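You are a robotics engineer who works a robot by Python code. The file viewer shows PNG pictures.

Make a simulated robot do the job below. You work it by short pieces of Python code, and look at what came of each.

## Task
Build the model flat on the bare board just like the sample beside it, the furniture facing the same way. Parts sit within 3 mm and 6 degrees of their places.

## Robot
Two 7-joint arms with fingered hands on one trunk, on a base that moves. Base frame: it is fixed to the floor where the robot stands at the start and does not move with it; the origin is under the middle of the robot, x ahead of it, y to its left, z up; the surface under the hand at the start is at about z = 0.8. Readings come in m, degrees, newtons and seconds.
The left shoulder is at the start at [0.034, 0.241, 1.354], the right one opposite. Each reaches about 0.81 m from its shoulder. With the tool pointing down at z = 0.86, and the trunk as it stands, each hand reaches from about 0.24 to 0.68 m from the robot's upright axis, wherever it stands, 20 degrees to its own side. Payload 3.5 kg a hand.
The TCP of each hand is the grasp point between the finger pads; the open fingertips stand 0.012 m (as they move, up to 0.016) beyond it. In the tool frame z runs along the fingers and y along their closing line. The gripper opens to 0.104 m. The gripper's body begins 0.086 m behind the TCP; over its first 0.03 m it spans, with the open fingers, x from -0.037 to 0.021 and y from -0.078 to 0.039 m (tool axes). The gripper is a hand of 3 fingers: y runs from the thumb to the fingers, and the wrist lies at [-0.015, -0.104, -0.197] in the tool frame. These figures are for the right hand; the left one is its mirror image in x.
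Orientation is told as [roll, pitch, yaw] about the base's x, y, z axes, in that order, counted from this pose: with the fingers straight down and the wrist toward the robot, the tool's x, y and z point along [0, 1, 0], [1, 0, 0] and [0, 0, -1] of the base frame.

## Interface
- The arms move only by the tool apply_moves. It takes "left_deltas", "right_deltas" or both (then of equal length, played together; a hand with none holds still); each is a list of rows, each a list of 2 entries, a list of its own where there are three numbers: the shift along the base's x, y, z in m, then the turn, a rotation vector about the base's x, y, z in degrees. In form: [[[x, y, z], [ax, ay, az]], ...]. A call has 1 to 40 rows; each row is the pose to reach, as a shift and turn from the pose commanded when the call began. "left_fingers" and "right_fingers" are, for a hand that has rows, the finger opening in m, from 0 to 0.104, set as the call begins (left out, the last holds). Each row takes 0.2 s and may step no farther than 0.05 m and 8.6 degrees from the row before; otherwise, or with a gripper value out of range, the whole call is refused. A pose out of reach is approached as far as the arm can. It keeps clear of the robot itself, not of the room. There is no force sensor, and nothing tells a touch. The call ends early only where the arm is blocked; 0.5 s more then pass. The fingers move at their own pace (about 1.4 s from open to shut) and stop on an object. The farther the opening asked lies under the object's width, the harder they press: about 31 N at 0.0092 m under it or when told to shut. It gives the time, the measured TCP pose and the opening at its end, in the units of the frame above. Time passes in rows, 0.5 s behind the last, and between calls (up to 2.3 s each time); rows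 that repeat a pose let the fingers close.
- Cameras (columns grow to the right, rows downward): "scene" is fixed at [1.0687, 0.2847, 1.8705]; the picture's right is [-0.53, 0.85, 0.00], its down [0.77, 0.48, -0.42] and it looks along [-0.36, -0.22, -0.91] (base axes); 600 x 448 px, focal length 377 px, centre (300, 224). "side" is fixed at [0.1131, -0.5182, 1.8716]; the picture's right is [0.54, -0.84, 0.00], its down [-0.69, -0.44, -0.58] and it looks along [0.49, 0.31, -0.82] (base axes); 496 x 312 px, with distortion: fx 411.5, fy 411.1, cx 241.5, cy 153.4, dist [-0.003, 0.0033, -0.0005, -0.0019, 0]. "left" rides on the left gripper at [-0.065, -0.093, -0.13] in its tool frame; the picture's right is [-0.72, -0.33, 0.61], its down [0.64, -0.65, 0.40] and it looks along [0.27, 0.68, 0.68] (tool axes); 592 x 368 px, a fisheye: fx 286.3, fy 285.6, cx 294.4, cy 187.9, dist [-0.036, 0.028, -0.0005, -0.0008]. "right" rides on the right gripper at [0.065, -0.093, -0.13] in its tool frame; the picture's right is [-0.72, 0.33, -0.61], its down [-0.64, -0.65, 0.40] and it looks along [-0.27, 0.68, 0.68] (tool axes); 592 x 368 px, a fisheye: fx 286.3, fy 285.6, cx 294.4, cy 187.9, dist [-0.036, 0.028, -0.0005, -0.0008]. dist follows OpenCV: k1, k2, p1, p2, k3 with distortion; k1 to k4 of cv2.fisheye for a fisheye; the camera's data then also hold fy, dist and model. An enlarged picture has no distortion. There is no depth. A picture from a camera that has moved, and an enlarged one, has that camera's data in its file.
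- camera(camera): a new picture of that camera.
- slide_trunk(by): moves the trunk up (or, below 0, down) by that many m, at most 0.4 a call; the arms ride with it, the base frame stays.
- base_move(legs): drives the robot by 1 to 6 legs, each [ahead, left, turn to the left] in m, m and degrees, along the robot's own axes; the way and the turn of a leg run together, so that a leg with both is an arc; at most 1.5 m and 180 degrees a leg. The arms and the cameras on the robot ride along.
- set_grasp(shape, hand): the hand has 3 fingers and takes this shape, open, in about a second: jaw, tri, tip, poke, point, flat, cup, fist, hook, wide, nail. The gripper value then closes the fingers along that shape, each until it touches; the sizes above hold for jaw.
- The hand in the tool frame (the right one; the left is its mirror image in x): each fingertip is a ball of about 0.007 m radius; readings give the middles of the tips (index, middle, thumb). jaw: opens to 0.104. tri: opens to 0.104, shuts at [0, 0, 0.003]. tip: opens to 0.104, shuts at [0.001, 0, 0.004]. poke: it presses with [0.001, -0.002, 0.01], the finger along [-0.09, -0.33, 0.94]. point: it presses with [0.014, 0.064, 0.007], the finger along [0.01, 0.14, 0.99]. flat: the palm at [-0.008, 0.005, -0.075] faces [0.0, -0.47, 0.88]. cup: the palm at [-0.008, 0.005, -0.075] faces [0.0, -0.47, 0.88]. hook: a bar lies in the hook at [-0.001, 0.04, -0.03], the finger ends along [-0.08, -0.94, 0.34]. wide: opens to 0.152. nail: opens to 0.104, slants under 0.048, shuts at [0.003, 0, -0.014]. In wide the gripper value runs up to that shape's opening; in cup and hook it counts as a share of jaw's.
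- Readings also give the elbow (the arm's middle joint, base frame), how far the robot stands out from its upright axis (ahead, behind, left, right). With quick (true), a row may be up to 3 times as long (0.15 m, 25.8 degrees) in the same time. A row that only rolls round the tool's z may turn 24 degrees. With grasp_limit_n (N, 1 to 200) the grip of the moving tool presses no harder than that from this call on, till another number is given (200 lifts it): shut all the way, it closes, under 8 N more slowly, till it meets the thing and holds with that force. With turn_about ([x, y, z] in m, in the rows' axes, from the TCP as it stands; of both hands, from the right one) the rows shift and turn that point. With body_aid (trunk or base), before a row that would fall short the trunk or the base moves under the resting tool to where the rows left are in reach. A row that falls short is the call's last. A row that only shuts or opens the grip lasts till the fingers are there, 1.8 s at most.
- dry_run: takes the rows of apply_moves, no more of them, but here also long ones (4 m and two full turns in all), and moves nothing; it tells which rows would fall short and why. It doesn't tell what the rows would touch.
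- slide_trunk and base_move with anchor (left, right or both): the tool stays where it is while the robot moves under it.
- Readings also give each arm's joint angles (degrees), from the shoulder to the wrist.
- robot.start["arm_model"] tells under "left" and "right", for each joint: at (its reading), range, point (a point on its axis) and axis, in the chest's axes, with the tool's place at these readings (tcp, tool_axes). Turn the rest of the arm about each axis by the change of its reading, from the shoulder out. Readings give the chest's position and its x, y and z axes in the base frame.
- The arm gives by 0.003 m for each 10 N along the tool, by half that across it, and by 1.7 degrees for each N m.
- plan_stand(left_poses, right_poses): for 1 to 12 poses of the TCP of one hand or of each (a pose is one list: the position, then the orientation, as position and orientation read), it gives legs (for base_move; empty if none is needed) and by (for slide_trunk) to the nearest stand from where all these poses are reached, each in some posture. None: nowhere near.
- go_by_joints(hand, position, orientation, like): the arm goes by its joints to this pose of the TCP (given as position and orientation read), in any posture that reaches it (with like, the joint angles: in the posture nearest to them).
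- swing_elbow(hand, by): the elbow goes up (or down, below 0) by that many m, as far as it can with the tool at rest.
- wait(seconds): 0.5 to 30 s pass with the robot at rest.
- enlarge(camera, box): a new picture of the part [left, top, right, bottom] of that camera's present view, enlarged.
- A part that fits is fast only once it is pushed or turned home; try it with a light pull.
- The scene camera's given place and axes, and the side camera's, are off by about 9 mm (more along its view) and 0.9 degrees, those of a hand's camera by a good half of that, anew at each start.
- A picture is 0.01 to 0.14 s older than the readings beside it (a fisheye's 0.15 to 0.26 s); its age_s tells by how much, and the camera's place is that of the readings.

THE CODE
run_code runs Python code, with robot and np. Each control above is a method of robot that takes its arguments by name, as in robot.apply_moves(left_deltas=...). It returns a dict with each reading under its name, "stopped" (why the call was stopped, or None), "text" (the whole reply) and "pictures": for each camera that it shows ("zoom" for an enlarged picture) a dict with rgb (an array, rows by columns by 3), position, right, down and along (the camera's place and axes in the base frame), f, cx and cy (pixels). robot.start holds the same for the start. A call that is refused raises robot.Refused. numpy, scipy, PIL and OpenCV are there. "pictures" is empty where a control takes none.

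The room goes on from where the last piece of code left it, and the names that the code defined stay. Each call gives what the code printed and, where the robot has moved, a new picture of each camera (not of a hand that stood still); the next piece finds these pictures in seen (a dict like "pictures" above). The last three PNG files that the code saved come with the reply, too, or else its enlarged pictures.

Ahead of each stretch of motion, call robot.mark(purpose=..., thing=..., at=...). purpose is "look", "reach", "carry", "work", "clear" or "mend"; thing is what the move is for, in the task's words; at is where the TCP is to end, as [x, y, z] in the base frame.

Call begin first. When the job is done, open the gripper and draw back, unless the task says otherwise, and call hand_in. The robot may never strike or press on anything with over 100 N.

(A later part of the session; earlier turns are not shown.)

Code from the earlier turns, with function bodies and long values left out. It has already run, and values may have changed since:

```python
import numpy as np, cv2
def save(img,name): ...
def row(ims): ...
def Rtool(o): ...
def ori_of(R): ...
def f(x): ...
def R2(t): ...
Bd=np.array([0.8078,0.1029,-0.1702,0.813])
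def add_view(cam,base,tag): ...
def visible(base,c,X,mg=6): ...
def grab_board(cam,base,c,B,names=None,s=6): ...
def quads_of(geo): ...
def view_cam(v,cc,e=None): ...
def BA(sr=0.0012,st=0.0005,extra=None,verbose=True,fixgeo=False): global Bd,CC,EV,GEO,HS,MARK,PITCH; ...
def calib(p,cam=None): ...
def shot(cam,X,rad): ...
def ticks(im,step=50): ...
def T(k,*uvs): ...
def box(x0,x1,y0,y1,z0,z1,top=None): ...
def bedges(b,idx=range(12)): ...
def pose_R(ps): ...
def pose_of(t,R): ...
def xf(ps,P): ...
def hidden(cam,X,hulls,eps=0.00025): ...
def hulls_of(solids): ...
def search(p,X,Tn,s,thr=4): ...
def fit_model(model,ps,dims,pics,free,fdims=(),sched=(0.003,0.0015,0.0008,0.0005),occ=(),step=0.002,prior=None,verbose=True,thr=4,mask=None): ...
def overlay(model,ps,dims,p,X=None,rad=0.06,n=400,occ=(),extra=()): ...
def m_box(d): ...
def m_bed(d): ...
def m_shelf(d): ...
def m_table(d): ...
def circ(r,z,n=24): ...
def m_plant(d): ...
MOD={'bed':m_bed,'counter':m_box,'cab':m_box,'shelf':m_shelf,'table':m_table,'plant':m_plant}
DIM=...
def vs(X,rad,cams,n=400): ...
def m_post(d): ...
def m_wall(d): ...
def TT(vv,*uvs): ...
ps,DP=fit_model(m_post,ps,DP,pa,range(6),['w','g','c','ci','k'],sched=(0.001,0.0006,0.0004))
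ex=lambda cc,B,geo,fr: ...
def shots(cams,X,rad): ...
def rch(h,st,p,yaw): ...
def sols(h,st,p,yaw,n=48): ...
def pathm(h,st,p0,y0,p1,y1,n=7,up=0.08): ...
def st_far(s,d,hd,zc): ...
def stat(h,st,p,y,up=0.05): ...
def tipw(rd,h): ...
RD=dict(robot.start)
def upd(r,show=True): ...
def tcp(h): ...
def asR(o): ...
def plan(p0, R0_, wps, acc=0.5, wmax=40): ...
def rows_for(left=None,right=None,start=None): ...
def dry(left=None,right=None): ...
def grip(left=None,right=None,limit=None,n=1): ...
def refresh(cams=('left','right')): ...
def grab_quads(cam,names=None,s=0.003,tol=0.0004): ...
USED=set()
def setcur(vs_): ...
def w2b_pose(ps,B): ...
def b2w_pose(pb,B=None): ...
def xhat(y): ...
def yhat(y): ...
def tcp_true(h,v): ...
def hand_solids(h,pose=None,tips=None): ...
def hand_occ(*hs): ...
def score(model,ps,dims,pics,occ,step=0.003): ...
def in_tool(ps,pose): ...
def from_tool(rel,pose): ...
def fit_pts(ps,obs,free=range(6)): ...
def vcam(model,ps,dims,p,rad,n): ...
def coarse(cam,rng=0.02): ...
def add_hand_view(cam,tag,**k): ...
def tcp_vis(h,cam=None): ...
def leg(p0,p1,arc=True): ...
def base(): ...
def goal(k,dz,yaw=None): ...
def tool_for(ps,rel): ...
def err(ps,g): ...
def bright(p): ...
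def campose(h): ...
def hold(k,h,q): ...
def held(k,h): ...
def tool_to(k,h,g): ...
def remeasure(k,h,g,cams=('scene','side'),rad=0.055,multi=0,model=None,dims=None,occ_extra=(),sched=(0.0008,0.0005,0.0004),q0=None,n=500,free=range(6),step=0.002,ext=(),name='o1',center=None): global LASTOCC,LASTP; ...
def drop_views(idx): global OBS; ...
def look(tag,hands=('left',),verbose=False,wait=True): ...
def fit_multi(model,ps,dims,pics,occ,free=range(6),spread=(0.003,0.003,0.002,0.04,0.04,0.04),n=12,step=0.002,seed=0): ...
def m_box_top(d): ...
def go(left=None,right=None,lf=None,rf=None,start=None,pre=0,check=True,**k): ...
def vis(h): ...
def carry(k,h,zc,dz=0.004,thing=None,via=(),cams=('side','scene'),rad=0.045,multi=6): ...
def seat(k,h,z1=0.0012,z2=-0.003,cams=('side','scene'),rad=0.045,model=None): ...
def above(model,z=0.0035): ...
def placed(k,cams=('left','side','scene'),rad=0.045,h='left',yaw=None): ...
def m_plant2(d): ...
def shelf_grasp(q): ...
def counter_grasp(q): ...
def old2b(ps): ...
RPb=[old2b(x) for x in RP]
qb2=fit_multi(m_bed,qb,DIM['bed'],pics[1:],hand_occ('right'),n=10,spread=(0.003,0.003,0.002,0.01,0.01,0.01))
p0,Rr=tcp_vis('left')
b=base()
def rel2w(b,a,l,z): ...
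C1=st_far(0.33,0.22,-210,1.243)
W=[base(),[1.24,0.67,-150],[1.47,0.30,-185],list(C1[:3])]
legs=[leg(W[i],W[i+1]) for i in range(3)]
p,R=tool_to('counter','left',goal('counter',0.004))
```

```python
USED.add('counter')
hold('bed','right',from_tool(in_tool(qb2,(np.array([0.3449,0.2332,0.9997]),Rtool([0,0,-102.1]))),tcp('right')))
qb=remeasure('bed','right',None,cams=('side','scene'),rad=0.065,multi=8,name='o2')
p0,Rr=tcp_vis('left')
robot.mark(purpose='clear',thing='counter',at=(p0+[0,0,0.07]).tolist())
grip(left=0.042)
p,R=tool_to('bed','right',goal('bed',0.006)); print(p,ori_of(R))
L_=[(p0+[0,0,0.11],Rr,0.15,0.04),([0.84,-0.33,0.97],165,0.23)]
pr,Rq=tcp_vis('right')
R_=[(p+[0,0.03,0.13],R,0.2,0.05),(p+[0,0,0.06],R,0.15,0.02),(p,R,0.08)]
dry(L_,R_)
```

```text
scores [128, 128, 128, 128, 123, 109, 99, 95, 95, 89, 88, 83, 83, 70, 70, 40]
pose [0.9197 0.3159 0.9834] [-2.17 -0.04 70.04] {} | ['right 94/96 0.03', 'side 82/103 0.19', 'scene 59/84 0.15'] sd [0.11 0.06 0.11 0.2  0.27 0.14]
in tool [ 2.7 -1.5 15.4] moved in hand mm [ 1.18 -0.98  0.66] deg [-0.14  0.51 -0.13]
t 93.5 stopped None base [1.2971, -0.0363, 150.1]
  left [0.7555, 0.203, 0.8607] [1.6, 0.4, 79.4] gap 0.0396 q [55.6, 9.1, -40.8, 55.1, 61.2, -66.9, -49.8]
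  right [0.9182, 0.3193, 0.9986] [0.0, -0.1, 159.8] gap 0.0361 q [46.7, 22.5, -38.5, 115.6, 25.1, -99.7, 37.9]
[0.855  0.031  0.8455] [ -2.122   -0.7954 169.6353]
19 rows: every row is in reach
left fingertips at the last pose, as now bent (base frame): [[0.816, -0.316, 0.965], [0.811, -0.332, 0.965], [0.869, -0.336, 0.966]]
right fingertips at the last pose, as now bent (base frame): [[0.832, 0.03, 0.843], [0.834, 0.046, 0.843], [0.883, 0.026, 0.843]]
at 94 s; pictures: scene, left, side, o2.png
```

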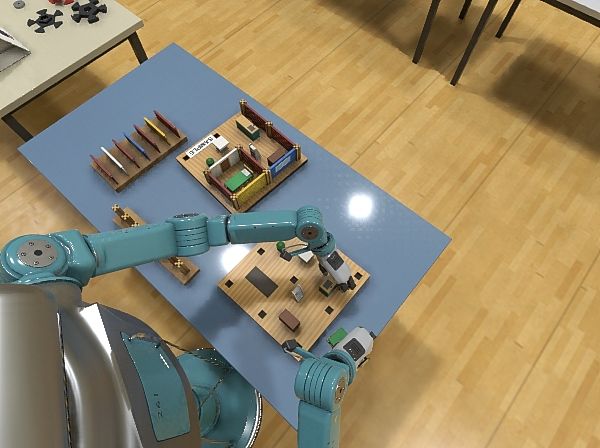

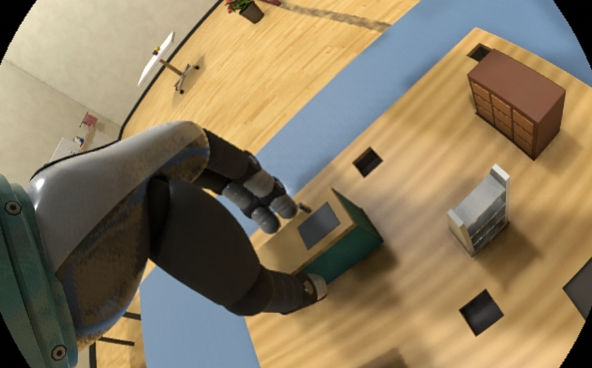

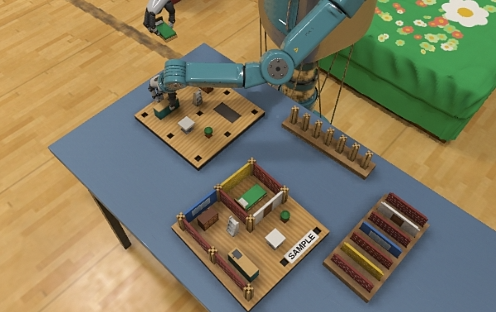

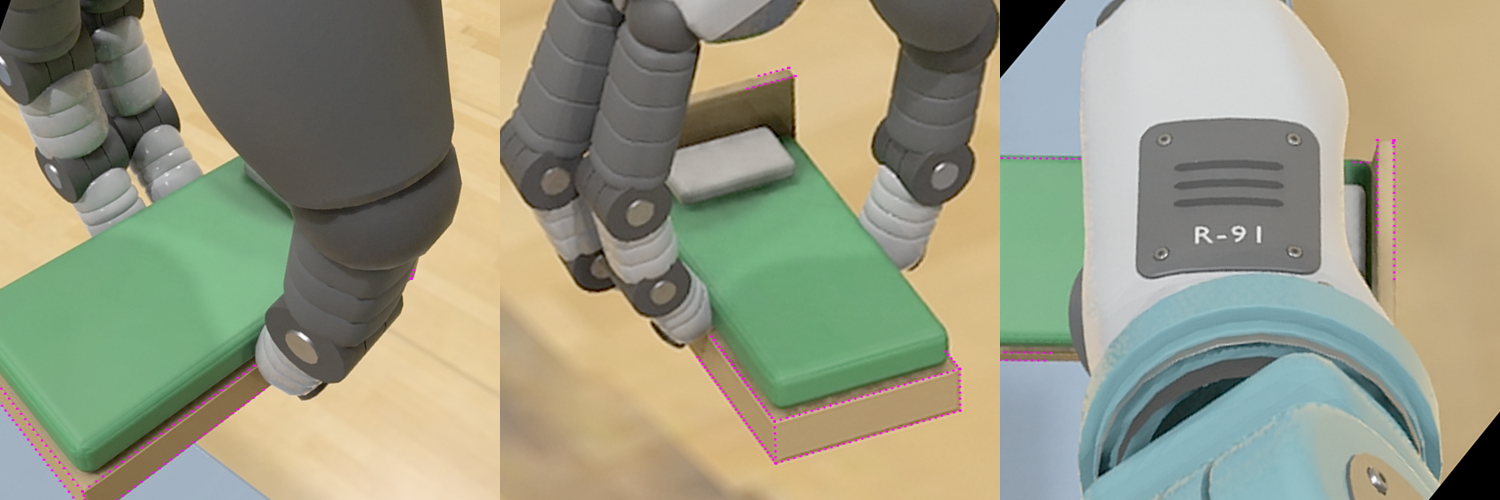

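```python
robot.mark(purpose='carry',thing='bed',at=p.tolist())
go(L_,R_,start={'left':tcp_vis('left'),'right':tcp_vis('right')})
look('bedhov',('left','right'))
qb=remeasure('bed','right',goal('bed',0),cams=('side','left','scene'),rad=0.065,multi=6)
save(row(placed('counter',('left','side','scene'),rad=0.055)),'o2')
```

```text
19 rows
t 98.0 stopped None base [1.2972, -0.0364, 150.1]
  left [0.8391, -0.3302, 0.9721] [-0.3, 0.0, 165.4] gap 0.0396 q [-41.6, 30.9, 61.1, 139.3, 57.5, -77.5, 8.4]
  right [0.8552, 0.0299, 0.8456] [-2.2, -0.7, 169.6] gap 0.0361 q [59.2, -10.4, -91.7, 78.2, 17.1, -78.0, 74.4]
left 3 quads, offset mm [-0.55  0.2 ] ['s00', 's10', 's20']
right 4 quads, offset mm [-0.44 -0.12] ['s00', 's10', 's20', 's12']
board [ 0.8032  0.104  -0.1771  0.8239] -10.15 [('left', array([ 0.05,  0.08,  0.02,  0.8 ,  0.21, -0.26])), ('right', array([ 0.03, -0.12, -0.02,  0.53,  0.82, -0.94]))]
scores [202, 202, 202, 202, 201, 189, 171, 139, 130, 123, 108, 78]
pose [0.8562 0.0284 0.8295] [-0.28 -0.35 79.85] {} | ['right 74/94 0.05', 'side 71/91 0.14', 'left 96/124 0.13', 'scene 129/148 0.10'] sd [0.06 0.06 0.06 0.09 0.24 0.07]
off (a,b,z) mm [ 0.43 -0.07  5.66] turn deg [-0.21 -0.39  0.  ]
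in tool [ 2.8 -1.9 15.7] moved in hand mm [ 0.22 -0.19 -0.02] deg [-0.33 -0.17  0.02]
pose [0.7539 0.2017 0.8202] [-0.03 -0.15 -9.98] {} | ['left 42/98 0.10', 'side 160/172 0.04', 'scene 166/172 0.05'] sd [0.09 0.08 0.06 0.12 0.13 0.06]
counter off (a,b,z) mm [ 0.2  -0.5  -0.64] turn deg [-0.01 -0.16  0.16]
at 98 s; pictures: scene, right, left, side, o1.png, o2.png
```

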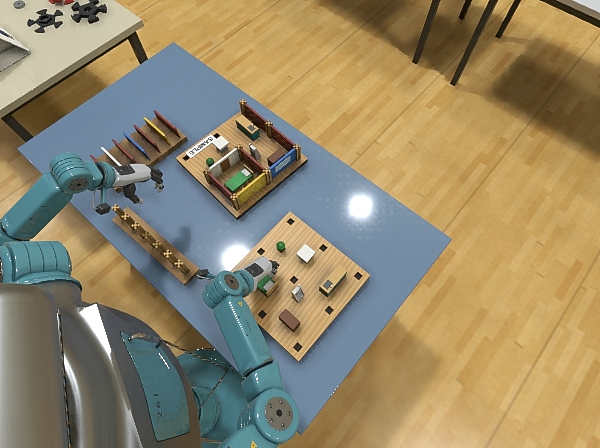

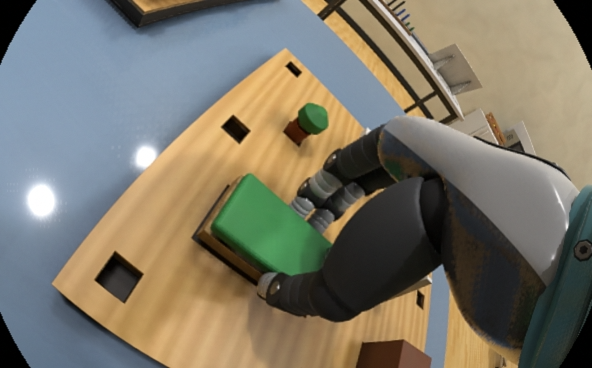

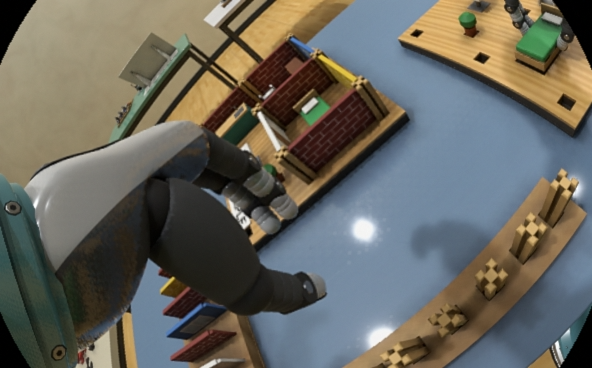

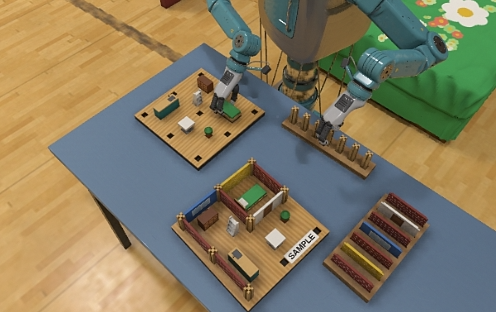

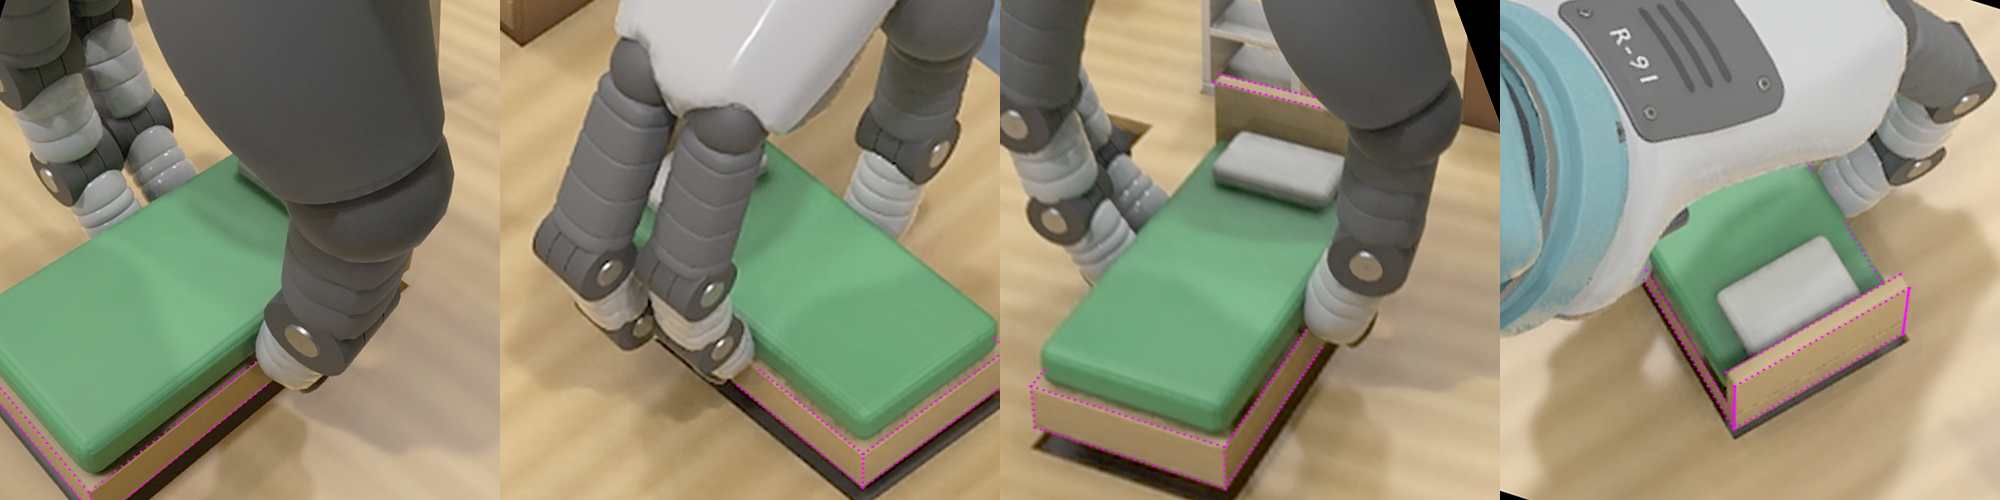

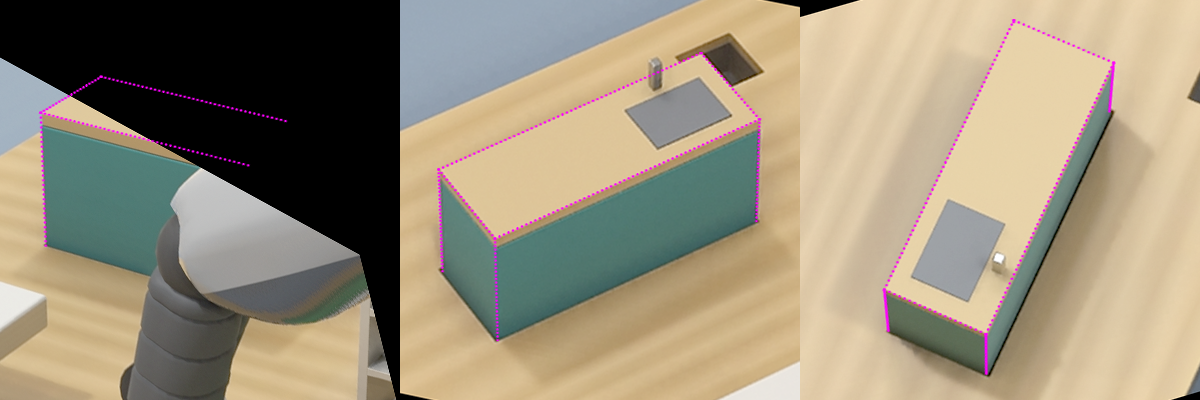

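```python
qb=seat('bed','right',z1=0.0012,z2=-0.0033,cams=('side','left','scene'),rad=0.065,model=above(m_bed,0.005))
```

```text
4 rows
t 99.5 stopped None base [1.2971, -0.0363, 150.1]
  left [0.839, -0.3299, 0.9722] [-0.3, 0.0, 165.3] gap 0.0396 q [-41.6, 30.9, 61.0, 139.3, 57.5, -77.5, 8.4]
  right [0.8538, 0.0304, 0.8382] [-2.2, -1.3, 169.6] gap 0.0361 q [58.3, -10.4, -92.5, 77.2, 15.6, -76.7, 75.0]
right 4 quads, offset mm [-0.35 -0.5 ] ['s00', 's10', 's20', 's12']
board [ 0.8032  0.104  -0.1771  0.8238] -10.15 [('right', array([-0.06,  0.04, -0.02, -0.12,  0.19, -0.2 ]))]
pose [0.8548 0.0289 0.8204] [ 0.31  1.25 79.71] {} | ['right 46/48 0.05', 'side 42/46 0.09', 'left 56/75 0.15', 'scene 88/103 0.12'] sd [0.13 0.08 0.08 0.12 0.33 0.09]
off (a,b,z) mm [-1.02  0.22 -0.44] turn deg [ 0.09  1.28 -0.14]
in tool [ 2.7 -1.2 16.3] moved in hand mm [-0.69  0.14 -0.52] deg [ 0.43  0.98 -0.1 ]
at 100 s; pictures: scene, right, side, o1.png
```

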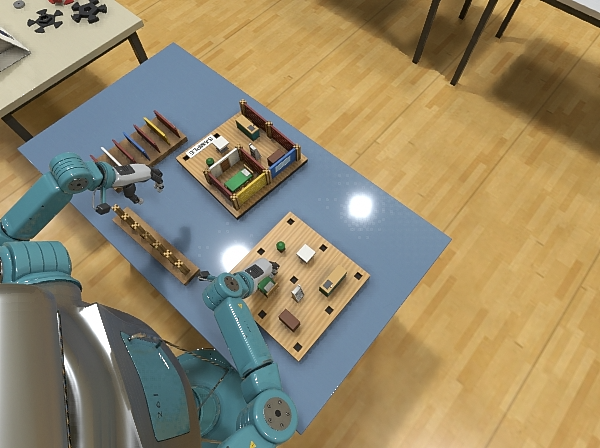

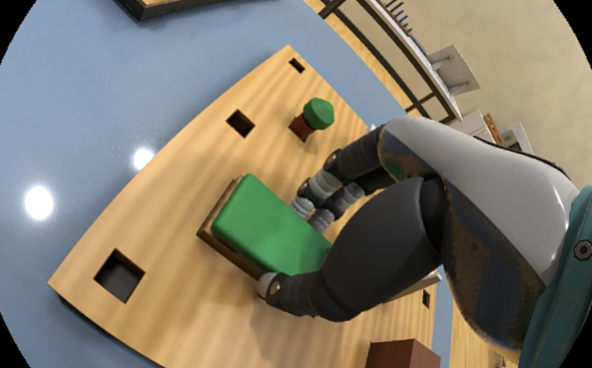

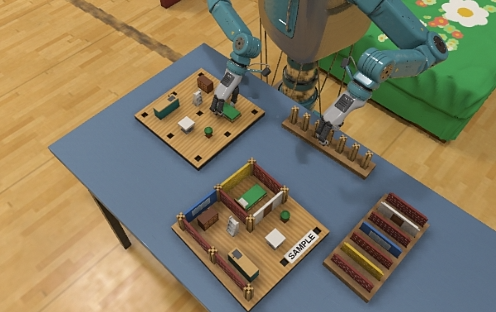

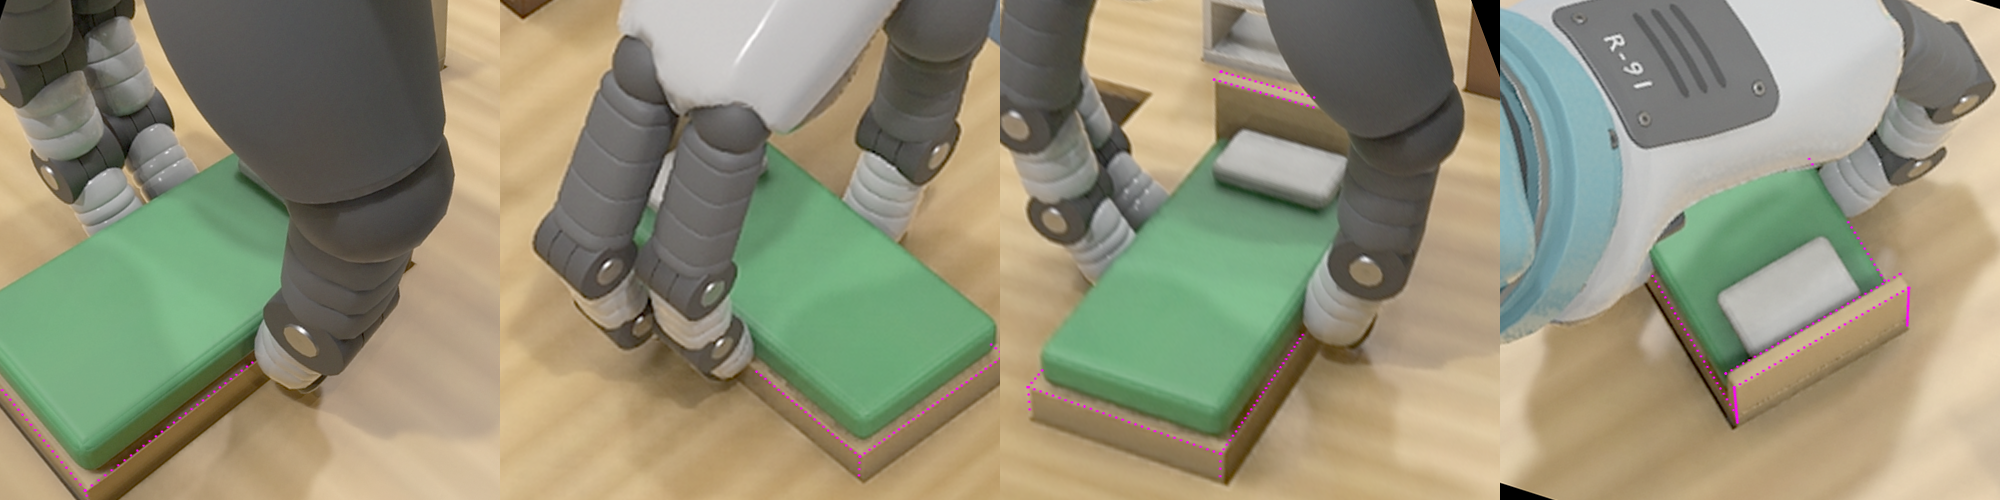

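```python
USED.add('bed')
p0,Rr=tcp_vis('right'); b=base(); park=rel2w(b,0.45,-0.06,1.0)
robot.mark(purpose='clear',thing='bed',at=park.tolist())
grip(right=0.056)
go(right=[(p0+[0,0,0.11],Rr,0.15,0.04),(park,b[2]+42,0.22)],start=vis('right'))
C2=st_far(0.10,0.28,-208,1.243); lg=leg(base(),[C2[0],C2[1],152]); print(lg)
robot.mark(purpose='reach',thing='post',at=b2w_pose(RPb[0])[:3].tolist())
upd(robot.base_move(legs=[lg]))
look('C2',('left','right'))
save(row(placed('bed',('left','right','side'),rad=0.06)),'o2')
```

```text
t 101.4 stopped None base [1.2971, -0.0363, 150.1]
  left [0.8391, -0.3299, 0.9722] [-0.3, 0.0, 165.3] gap 0.0396 q [-41.6, 30.9, 61.0, 139.3, 57.5, -77.5, 8.4]
  right [0.8538, 0.0306, 0.8383] [-2.2, -1.3, 169.6] gap 0.0544 q [58.3, -10.4, -92.5, 77.2, 15.6, -76.8, 75.0]
12 rows
t 104.2 stopped None base [1.2971, -0.0364, 150.1]
  left [0.8391, -0.3297, 0.9724] [-0.3, 0.0, 165.3] gap 0.0396 q [-41.6, 30.9, 61.2, 139.4, 57.6, -77.7, 8.5]
  right [0.9379, 0.2392, 1.001] [0.1, 0.0, -168.1] gap 0.0544 q [73.3, 38.2, -73.5, 120.4, 53.8, -70.7, 38.3]
[0.0235, -0.2341, 1.9]
t 106.3 stopped None base [1.3828, 0.184, 151.9]
  left [0.944, -0.1255, 0.9708] [-0.3, 0.1, 167.2] gap 0.0396 q [-41.6, 30.9, 61.2, 139.4, 57.6, -77.7, 8.5]
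  right [1.0216, 0.4462, 1.0021] [0.2, -0.1, -166.1] gap 0.0544 q [73.4, 38.1, -73.5, 120.3, 53.8, -70.7, 38.3]
left 7 quads, offset mm [-0.74 -0.25] ['s00', 's10', 's20', 's11', 's21', 's12', 's22']
right 5 quads, offset mm [ 0.64 -0.92] ['s01', 's21', 's02', 's12', 's22']
board [ 0.8032  0.1039 -0.1773  0.8239] -10.16 [('left', array([-0.02,  0.  ,  0.03,  0.43, -0.53,  0.11])), ('right', array([ 0.04, -0.  ,  0.07, -0.47,  1.22,  0.04]))]
pose [0.8553 0.0283 0.8211] [-0.92  0.38 80.18] {} | ['left 118/131 0.13', 'right 104/122 0.08', 'side 88/132 0.08'] sd [0.11 0.08 0.1  0.12 0.28 0.11]
bed off (a,b,z) mm [-0.42 -0.26  0.16] turn deg [-0.97  0.22  0.34]
at 107 s; pictures: scene, right, left, side, o2.png
```

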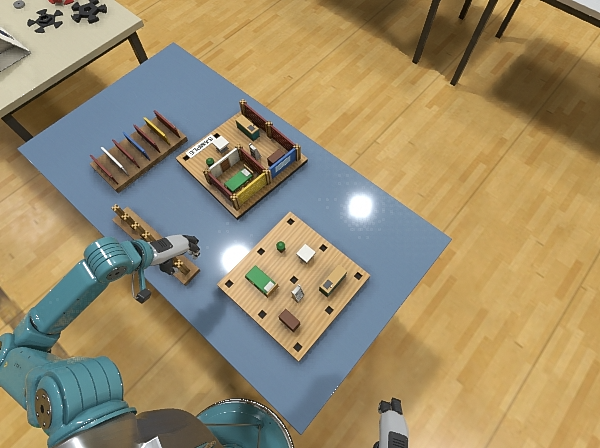

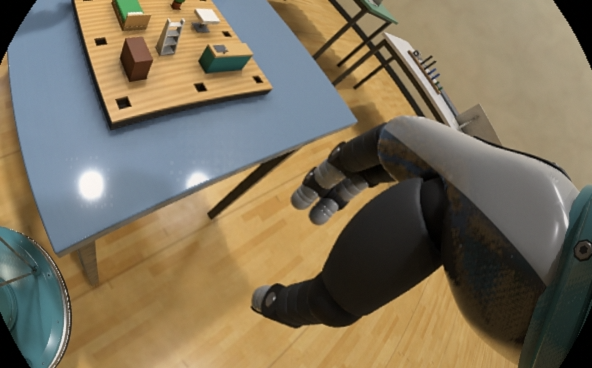

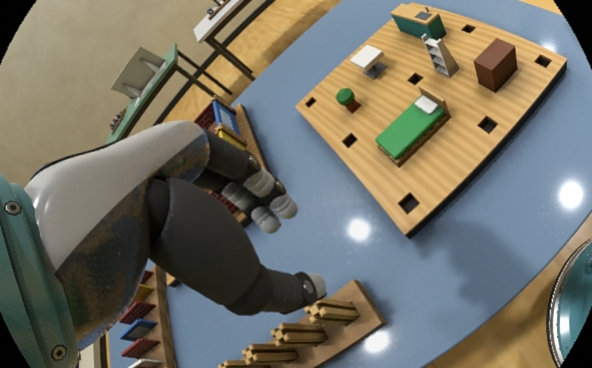

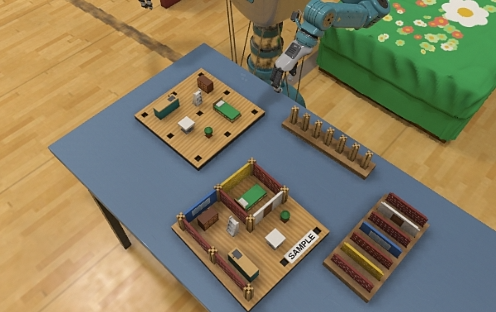

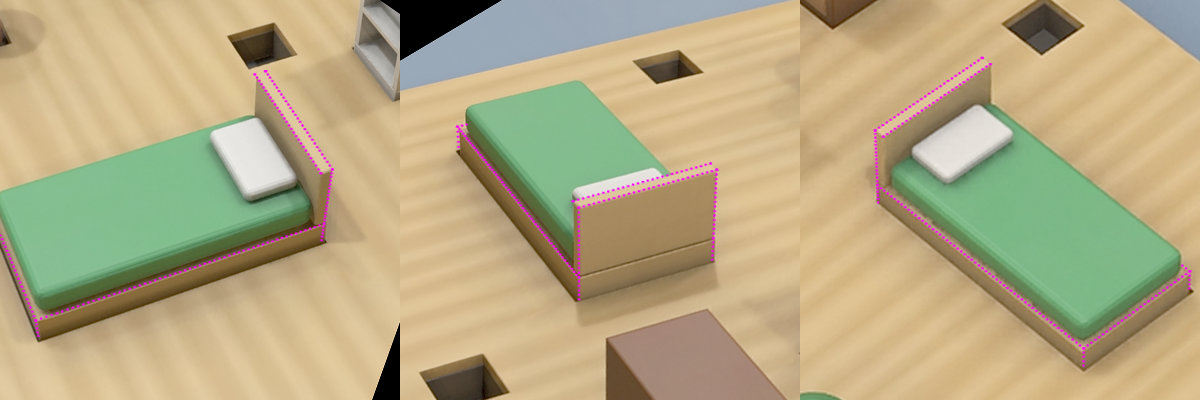

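```python
g=goal('bed',-0.0038); m=above(m_bed,0.005); pc=[bright(p) for p in shots(['left','right','side','scene'],g[:3]+[0,0,0.015],0.06)]
qc=fit_multi(m,g,DIM['bed'],pc,[],n=8,spread=(0.0005,0.0005,0.0005,0.008,0.008,0.005)); err(qc,g)
ims=[]
for c in ('left','side','scene'):
    for e in (-0.04,0.04):
        X=xf(g,[e,0,0.008]); p=bright(shot(c,X,0.035)); ims.append(overlay(m,g,DIM['bed'],p,X=X,rad=0.03,n=500))
save(np.concatenate([row(ims[0::2]),row(ims[1::2])]),'o1')
```

```text
scores [266, 266, 266, 265, 244, 239, 235, 229, 229, 219, 215, 213, 211, 183, 182, 117]
pose [0.8549 0.0288 0.8204] [-0.04  0.43 79.64] {} | ['left 117/131 0.12', 'right 111/122 0.08', 'side 112/132 0.13', 'scene 148/183 0.07'] sd [0.06 0.05 0.06 0.08 0.17 0.07]
off (a,b,z) mm [-0.88  0.15  0.29] turn deg [-0.12  0.41 -0.2 ]
at 107 s; pictures: o1.png
```

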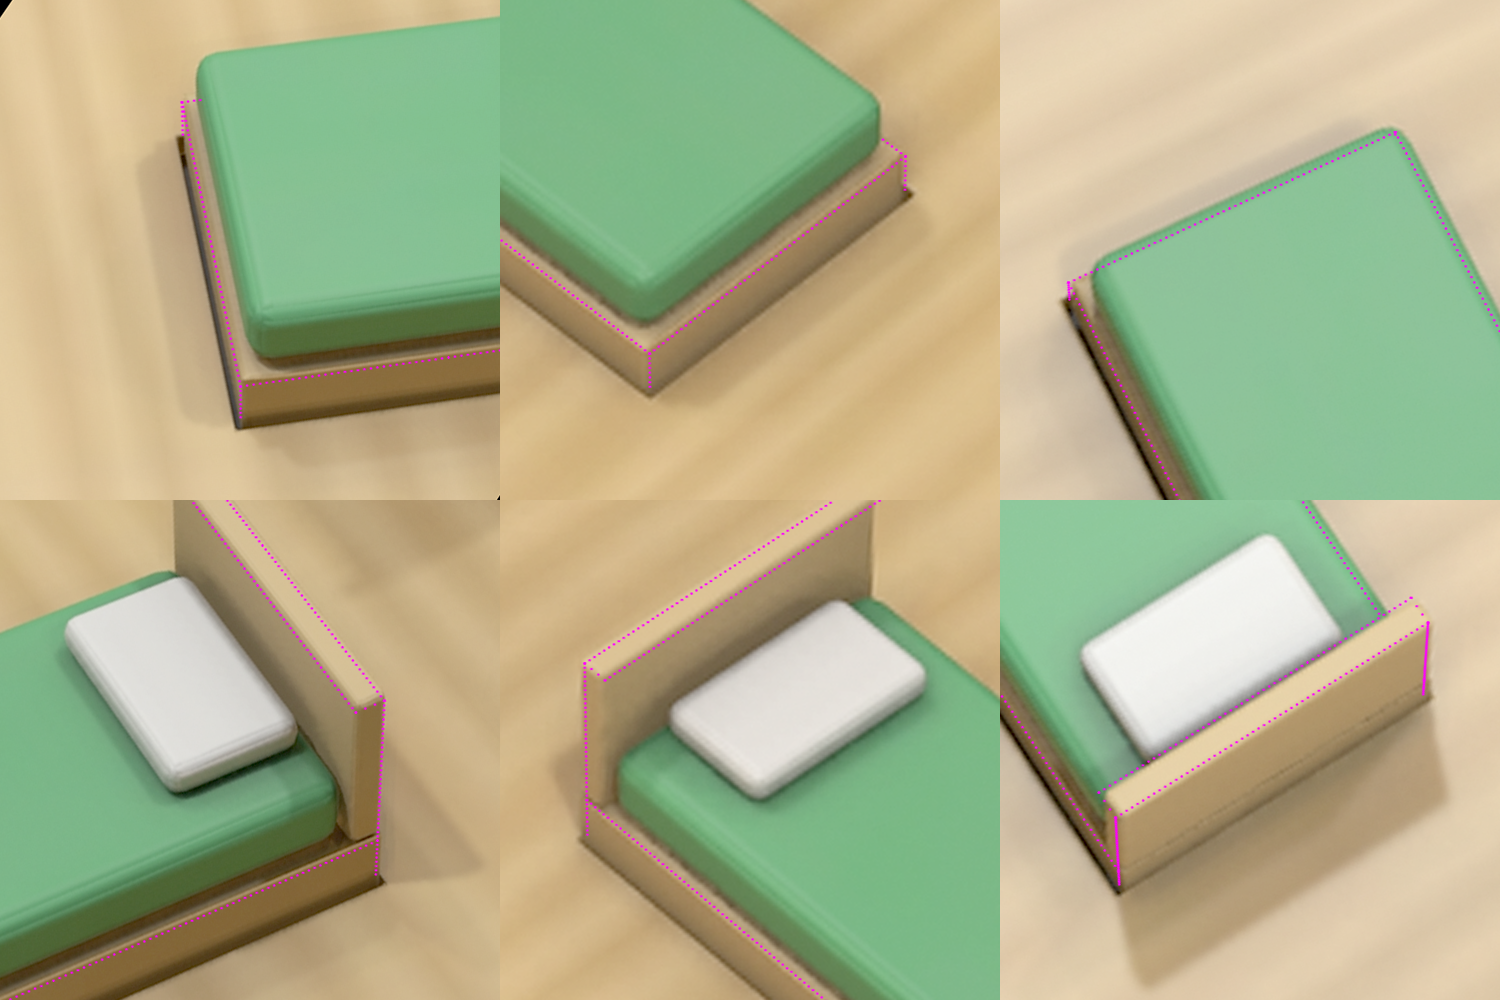

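```python
DP={k:v*0.99 for k,v in DP.items()}; DP['L']=0.064
def post_occ(idx): return hulls_of([xf(b2w_pose(RPb[j]),box(-.009,.009,-.009,.009,-.07,0)) for j in idx])
for i in range(7):
    q=b2w_pose(RPb[i]); pics=[bright(p) for p in shots(['side','scene']+(['left'] if i<4 else []),q[:3]-[0,0,0.03],0.045)]
    q2,dp=fit_model(m_post,q,DP,pics,[0,1,2,5],sched=(0.001,0.0006,0.0004),occ=post_occ([j for j in range(7) if j!=i])+hand_occ('left'),thr=2.5); print((q2-q)[:3]*1000)
    RPb[i]=w2b_pose(q2,Bd)
print(DP)
def post_grasp(q):
    yw=np.degrees(q[5])+180; return q[:3]+[0,0,-0.009]+0.0012*yhat(yw)-0.002*xhat(yw),yw
gt,yw=post_grasp(b2w_pose(RPb[0]))
go([(gt+[0,0,0.055],yw,0.2,0.02),(gt+[0,0,0.028],yw,0.1)],start=vis('left'),lf=0.034)
look('p0h')
q=b2w_pose(RPb[0]); pics=[bright(p) for p in shots(['left','side'],q[:3]-[0,0,0.02],0.045)]
q2,_=fit_model(m_post,q,DP,pics,[0,1,2,5],sched=(0.001,0.0006,0.0004),occ=post_occ(range(1,7))+hand_occ('left'),thr=2.5); print((q2-q)[:3]*1000)
save(row([overlay(m_post,q2,DP,p,X=q2[:3]-[0,0,0.015],rad=0.045,n=600,occ=hand_occ('left')) for p in pics]),'o1'); print(RD['left_fingertips'])
```

```text
pose [ 0.9426 -0.1767  0.8891] [-0.04  0.02 -7.82] {} | ['side 305/314 0.06', 'scene 288/324 0.05', 'left 270/278 0.04'] sd [0.03 0.03 0.07 0.12]
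[0.0915 0.0159 0.0488]
pose [ 0.9363 -0.2212  0.8891] [-0.01  0.03 -7.76] {} | ['side 308/314 0.05', 'scene 36/57 0.04', 'left 307/315 0.05'] sd [0.04 0.03 0.07 0.15]
[0.1271 0.0035 0.0751]
pose [ 0.9299 -0.2658  0.8891] [-0.01  0.03 -7.7 ] {} | ['side 300/314 0.04', 'scene 0/0 -1.00', 'left 278/293 0.05'] sd [0.04 0.03 0.07 0.15]
[ 0.0625 -0.0006  0.0941]
pose [ 0.9236 -0.3102  0.889 ] [-0.05  0.1  -7.93] {} | ['side 306/316 0.04', 'scene 99/111 0.12', 'left 254/265 0.05'] sd [0.03 0.03 0.07 0.14]
[0.1099 0.0643 0.1037]
pose [ 0.9172 -0.3548  0.8891] [-0.06 -0.04 -7.8 ] {} | ['side 301/316 0.04', 'scene 237/286 0.11'] sd [0.03 0.03 0.11 0.17]
[0.0683 0.0338 0.2089]
pose [ 0.9108 -0.3994  0.889 ] [-0.03  0.14 -7.81] {} | ['side 306/316 0.03', 'scene 242/288 0.13'] sd [0.04 0.03 0.11 0.16]
[ 0.0929 -0.0863  0.0021]
pose [ 0.9044 -0.4439  0.8891] [ 0.    0.   -7.85] {} | ['side 307/316 0.04', 'scene 236/281 0.16'] sd [0.04 0.03 0.11 0.18]
[ 0.0909 -0.0549  0.2017]
{'w': np.float64(0.018024892835213798), 'g': np.float64(0.004765891060603165), 'c': np.float64(0.00136799736158805), 'ci': np.float64(0.0009300866931666064), 'k': np.float64(0.008016610209924611), 'L': 0.064}
6 rows
t 108.4 stopped None base [1.383, 0.1845, 151.9]
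  left [0.9419, -0.1741, 0.9091] [-0.3, -0.1, 172.2] gap 0.034 q [-41.6, 24.7, 56.8, 128.5, 53.0, -67.7, -0.1]
  right [1.0215, 0.4464, 1.0021] [0.2, -0.1, -166.1] gap 0.0544 q [73.4, 38.1, -73.5, 120.3, 53.8, -70.7, 38.3]
left 4 quads, offset mm [ 0.14 -0.71] ['s00', 's10', 's20', 's21']
board [ 0.8033  0.1039 -0.1773  0.824 ] -10.16 [('left', array([ 0.03, -0.01, -0.06, -0.75,  0.71, -0.48]))]
pose [ 0.9428 -0.1766  0.8891] [-0.04  0.02 -7.75] {} | ['left 277/285 0.06', 'side 223/236 0.05'] sd [0.07 0.04 0.09 0.15]
[ 0.1343  0.0696 -0.0028]
[[-0.0056, 0.0246, 0.0045], [0.0108, 0.0237, 0.0049], [-0.0009, -0.0247, 0.0029]]
at 109 s; pictures: scene, left, side, o1.png
```

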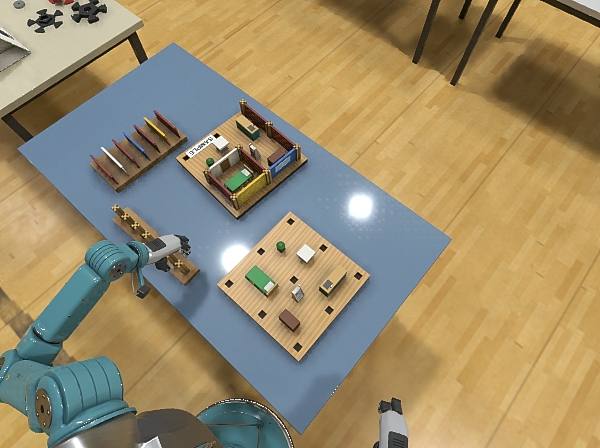

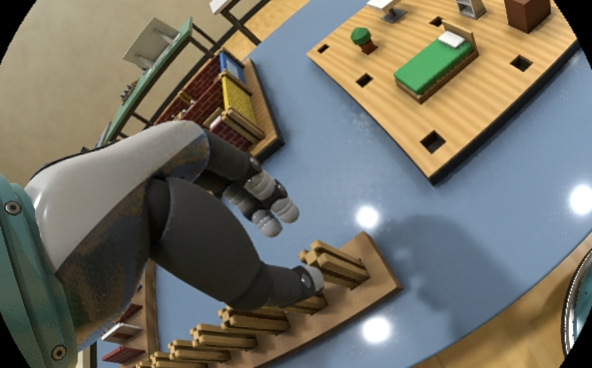

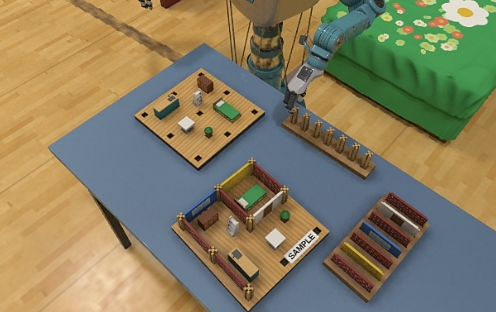

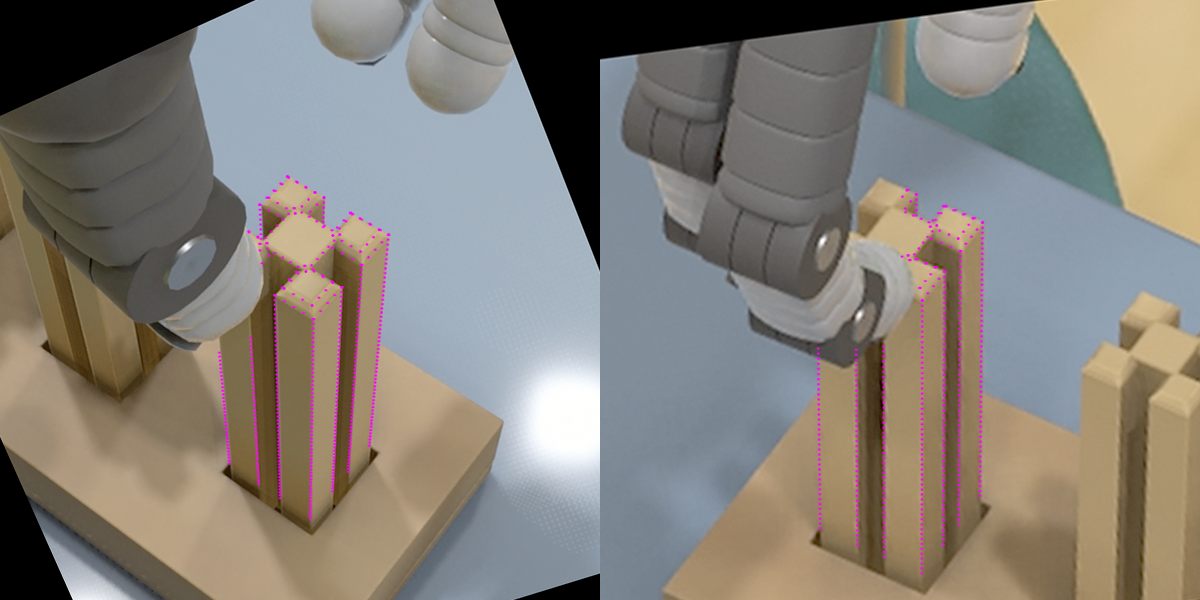

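```python
MOD['post']=m_post; DIM['post']=DP
gt,yw=post_grasp(q2)
go([(gt,yw,0.07)],start=vis('left'))
grip(left=0.0,limit=12); print(RD['left_fingertips'])
look('p0g')
hold('post','left',q2)
q=remeasure('post','left',q2,cams=('side',),rad=0.05,multi=6,n=600,occ_extra=post_occ(range(1,7)))
```

```text
4 rows
t 110.0 stopped None base [1.3829, 0.1845, 151.9]
  left [0.9413, -0.1724, 0.8815] [-0.3, -0.1, 172.2] gap 0.034 q [-40.7, 22.8, 52.9, 125.4, 50.4, -63.8, -2.4]
  right [1.0215, 0.4463, 1.0021] [0.2, -0.1, -166.1] gap 0.0544 q [73.4, 38.1, -73.5, 120.3, 53.8, -70.7, 38.3]
t 111.4 stopped None base [1.3829, 0.1845, 151.9]
  left [0.9413, -0.1725, 0.8817] [-0.3, -0.1, 172.2] gap 0.0128 q [-40.7, 22.8, 53.0, 125.5, 50.4, -63.9, -2.4]
  right [1.0215, 0.4463, 1.0021] [0.2, -0.1, -166.1] gap 0.0544 q [73.4, 38.1, -73.5, 120.3, 53.8, -70.7, 38.3]
[[-0.0064, 0.0129, 0.0037], [0.011, 0.0132, 0.0041], [0.0, -0.0127, 0.0034]]
left 4 quads, offset mm [-0.82  0.19] ['s00', 's10', 's20', 's21']
board [ 0.8032  0.1039 -0.1773  0.824 ] -10.16 [('left', array([ 0.  ,  0.08,  0.04,  0.89, -0.54,  0.61]))]
scores [215, 213, 213, 213, 213, 213, 208, 203, 165, 52, 52, 50]
pose [ 0.9425 -0.177   0.8893] [ 0.08 -0.26 -5.89] {} | ['left 197/200 0.06', 'side 179/189 0.06'] sd [0.11 0.06 0.12 0.23 0.47 0.22]
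off (a,b,z) mm [-0.26 -0.42  0.2 ] turn deg [ 0.17 -0.26  1.86]
in tool [ 2.6 -1.  -9.6] moved in hand mm [-0.33 -0.37  0.2 ] deg [ 0.12 -0.28  1.86]
at 112 s; pictures: scene, left, side, o1.png
```

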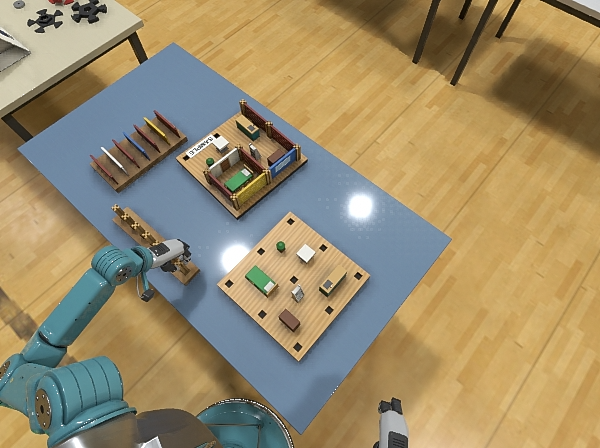

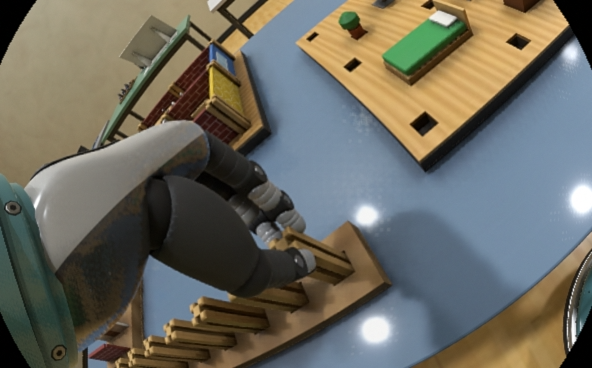

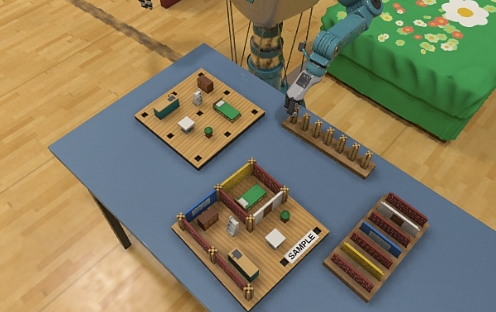

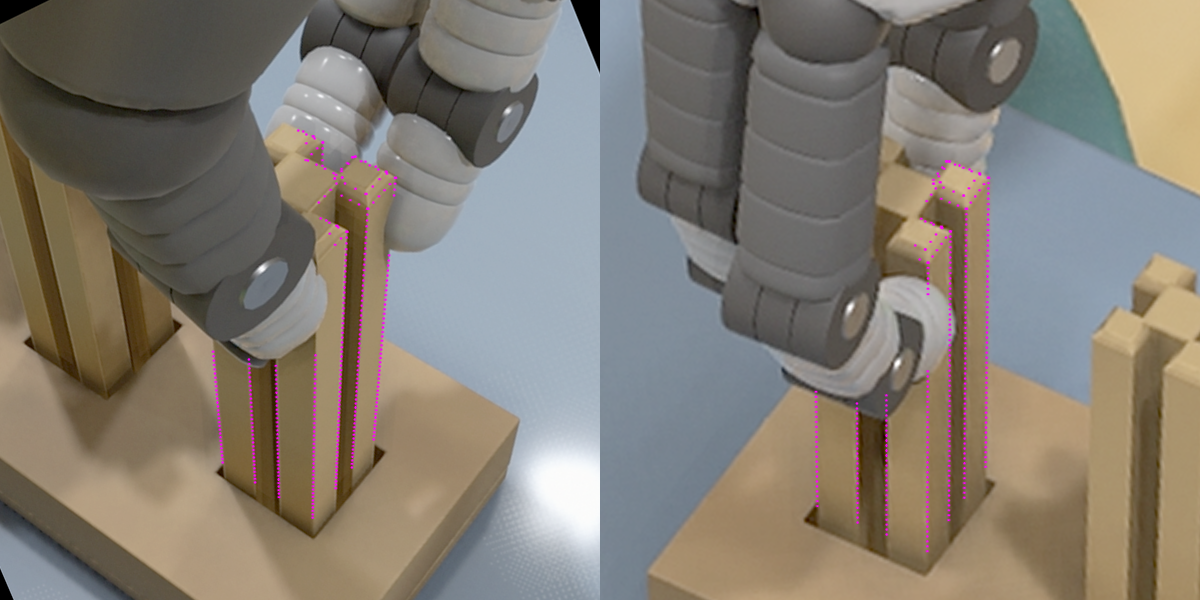

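```python
def pgoal(g,ztop,yaw=0): return b2w_pose(np.r_[np.array(g)*0.13,ztop,0,0,np.radians(yaw)])
p0,Rr=tcp_vis('left'); p,R=tool_to('post','left',pgoal((1,-1),0.089)); print(p,ori_of(R))
robot.mark(purpose='carry',thing='post',at=p.tolist())
go([(p0+[0,0,0.022],Rr,0.06),(p0+[0,0,0.05],Rr,0.12,0.02),(p+[0,0,0.025],R,0.18,0.02),(p,R,0.06)],start=vis('left'))
look('p0hov')
DP['L']=0.075
q=remeasure('post','left',pgoal((1,-1),0.089),cams=('side','scene'),rad=0.055,multi=5,n=500)
X=xf(q,[0,0,-0.085]); ims=[]
for c in ('left','side'):
    p_=bright(shot(c,X,0.025)); ims.append(overlay(m_post,q,dict(DP,L=0.083,foot=1),p_,X=X,rad=0.02,n=700))
save(row(ims),'o2')
```

```text
[ 0.9078 -0.0442  0.9034] [ -0.1047  -0.3132 167.8312]
11 rows
t 114.3 stopped None base [1.383, 0.1845, 151.9]
  left [0.9085, -0.0427, 0.9047] [0.0, -0.1, 168.0] gap 0.0119 q [-27.5, 32.8, 31.3, 136.5, 32.5, -75.8, 20.6]
  right [1.0215, 0.4463, 1.0021] [0.2, -0.1, -166.1] gap 0.0544 q [73.4, 38.1, -73.5, 120.3, 53.8, -70.7, 38.3]
left 6 quads, offset mm [-0.59  0.06] ['s00', 's10', 's11', 's21', 's12', 's22']
board [ 0.8033  0.1039 -0.1773  0.8239] -10.16 [('left', array([ 0.01, -0.17,  0.01, -0.54, -0.24,  0.3 ]))]
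scores [402, 402, 401, 401, 400, 325, 290, 156, 116, 82]
pose [ 0.9091 -0.0468  0.9146] [ 1.27 -0.74 -9.55] {} | ['left 225/241 0.06', 'side 239/250 0.06', 'scene 240/257 0.04'] sd [0.05 0.05 0.08 0.07 0.08 0.15]
off (a,b,z) mm [0.81 0.26 1.63] turn deg [ 1.38 -0.51  0.61]
in tool [ 3.  -1.3 -9.8] moved in hand mm [ 0.18 -0.49  0.28] deg [ 1.59 -0.6   0.66]
at 115 s; pictures: scene, left, side, o1.png, o2.png
```

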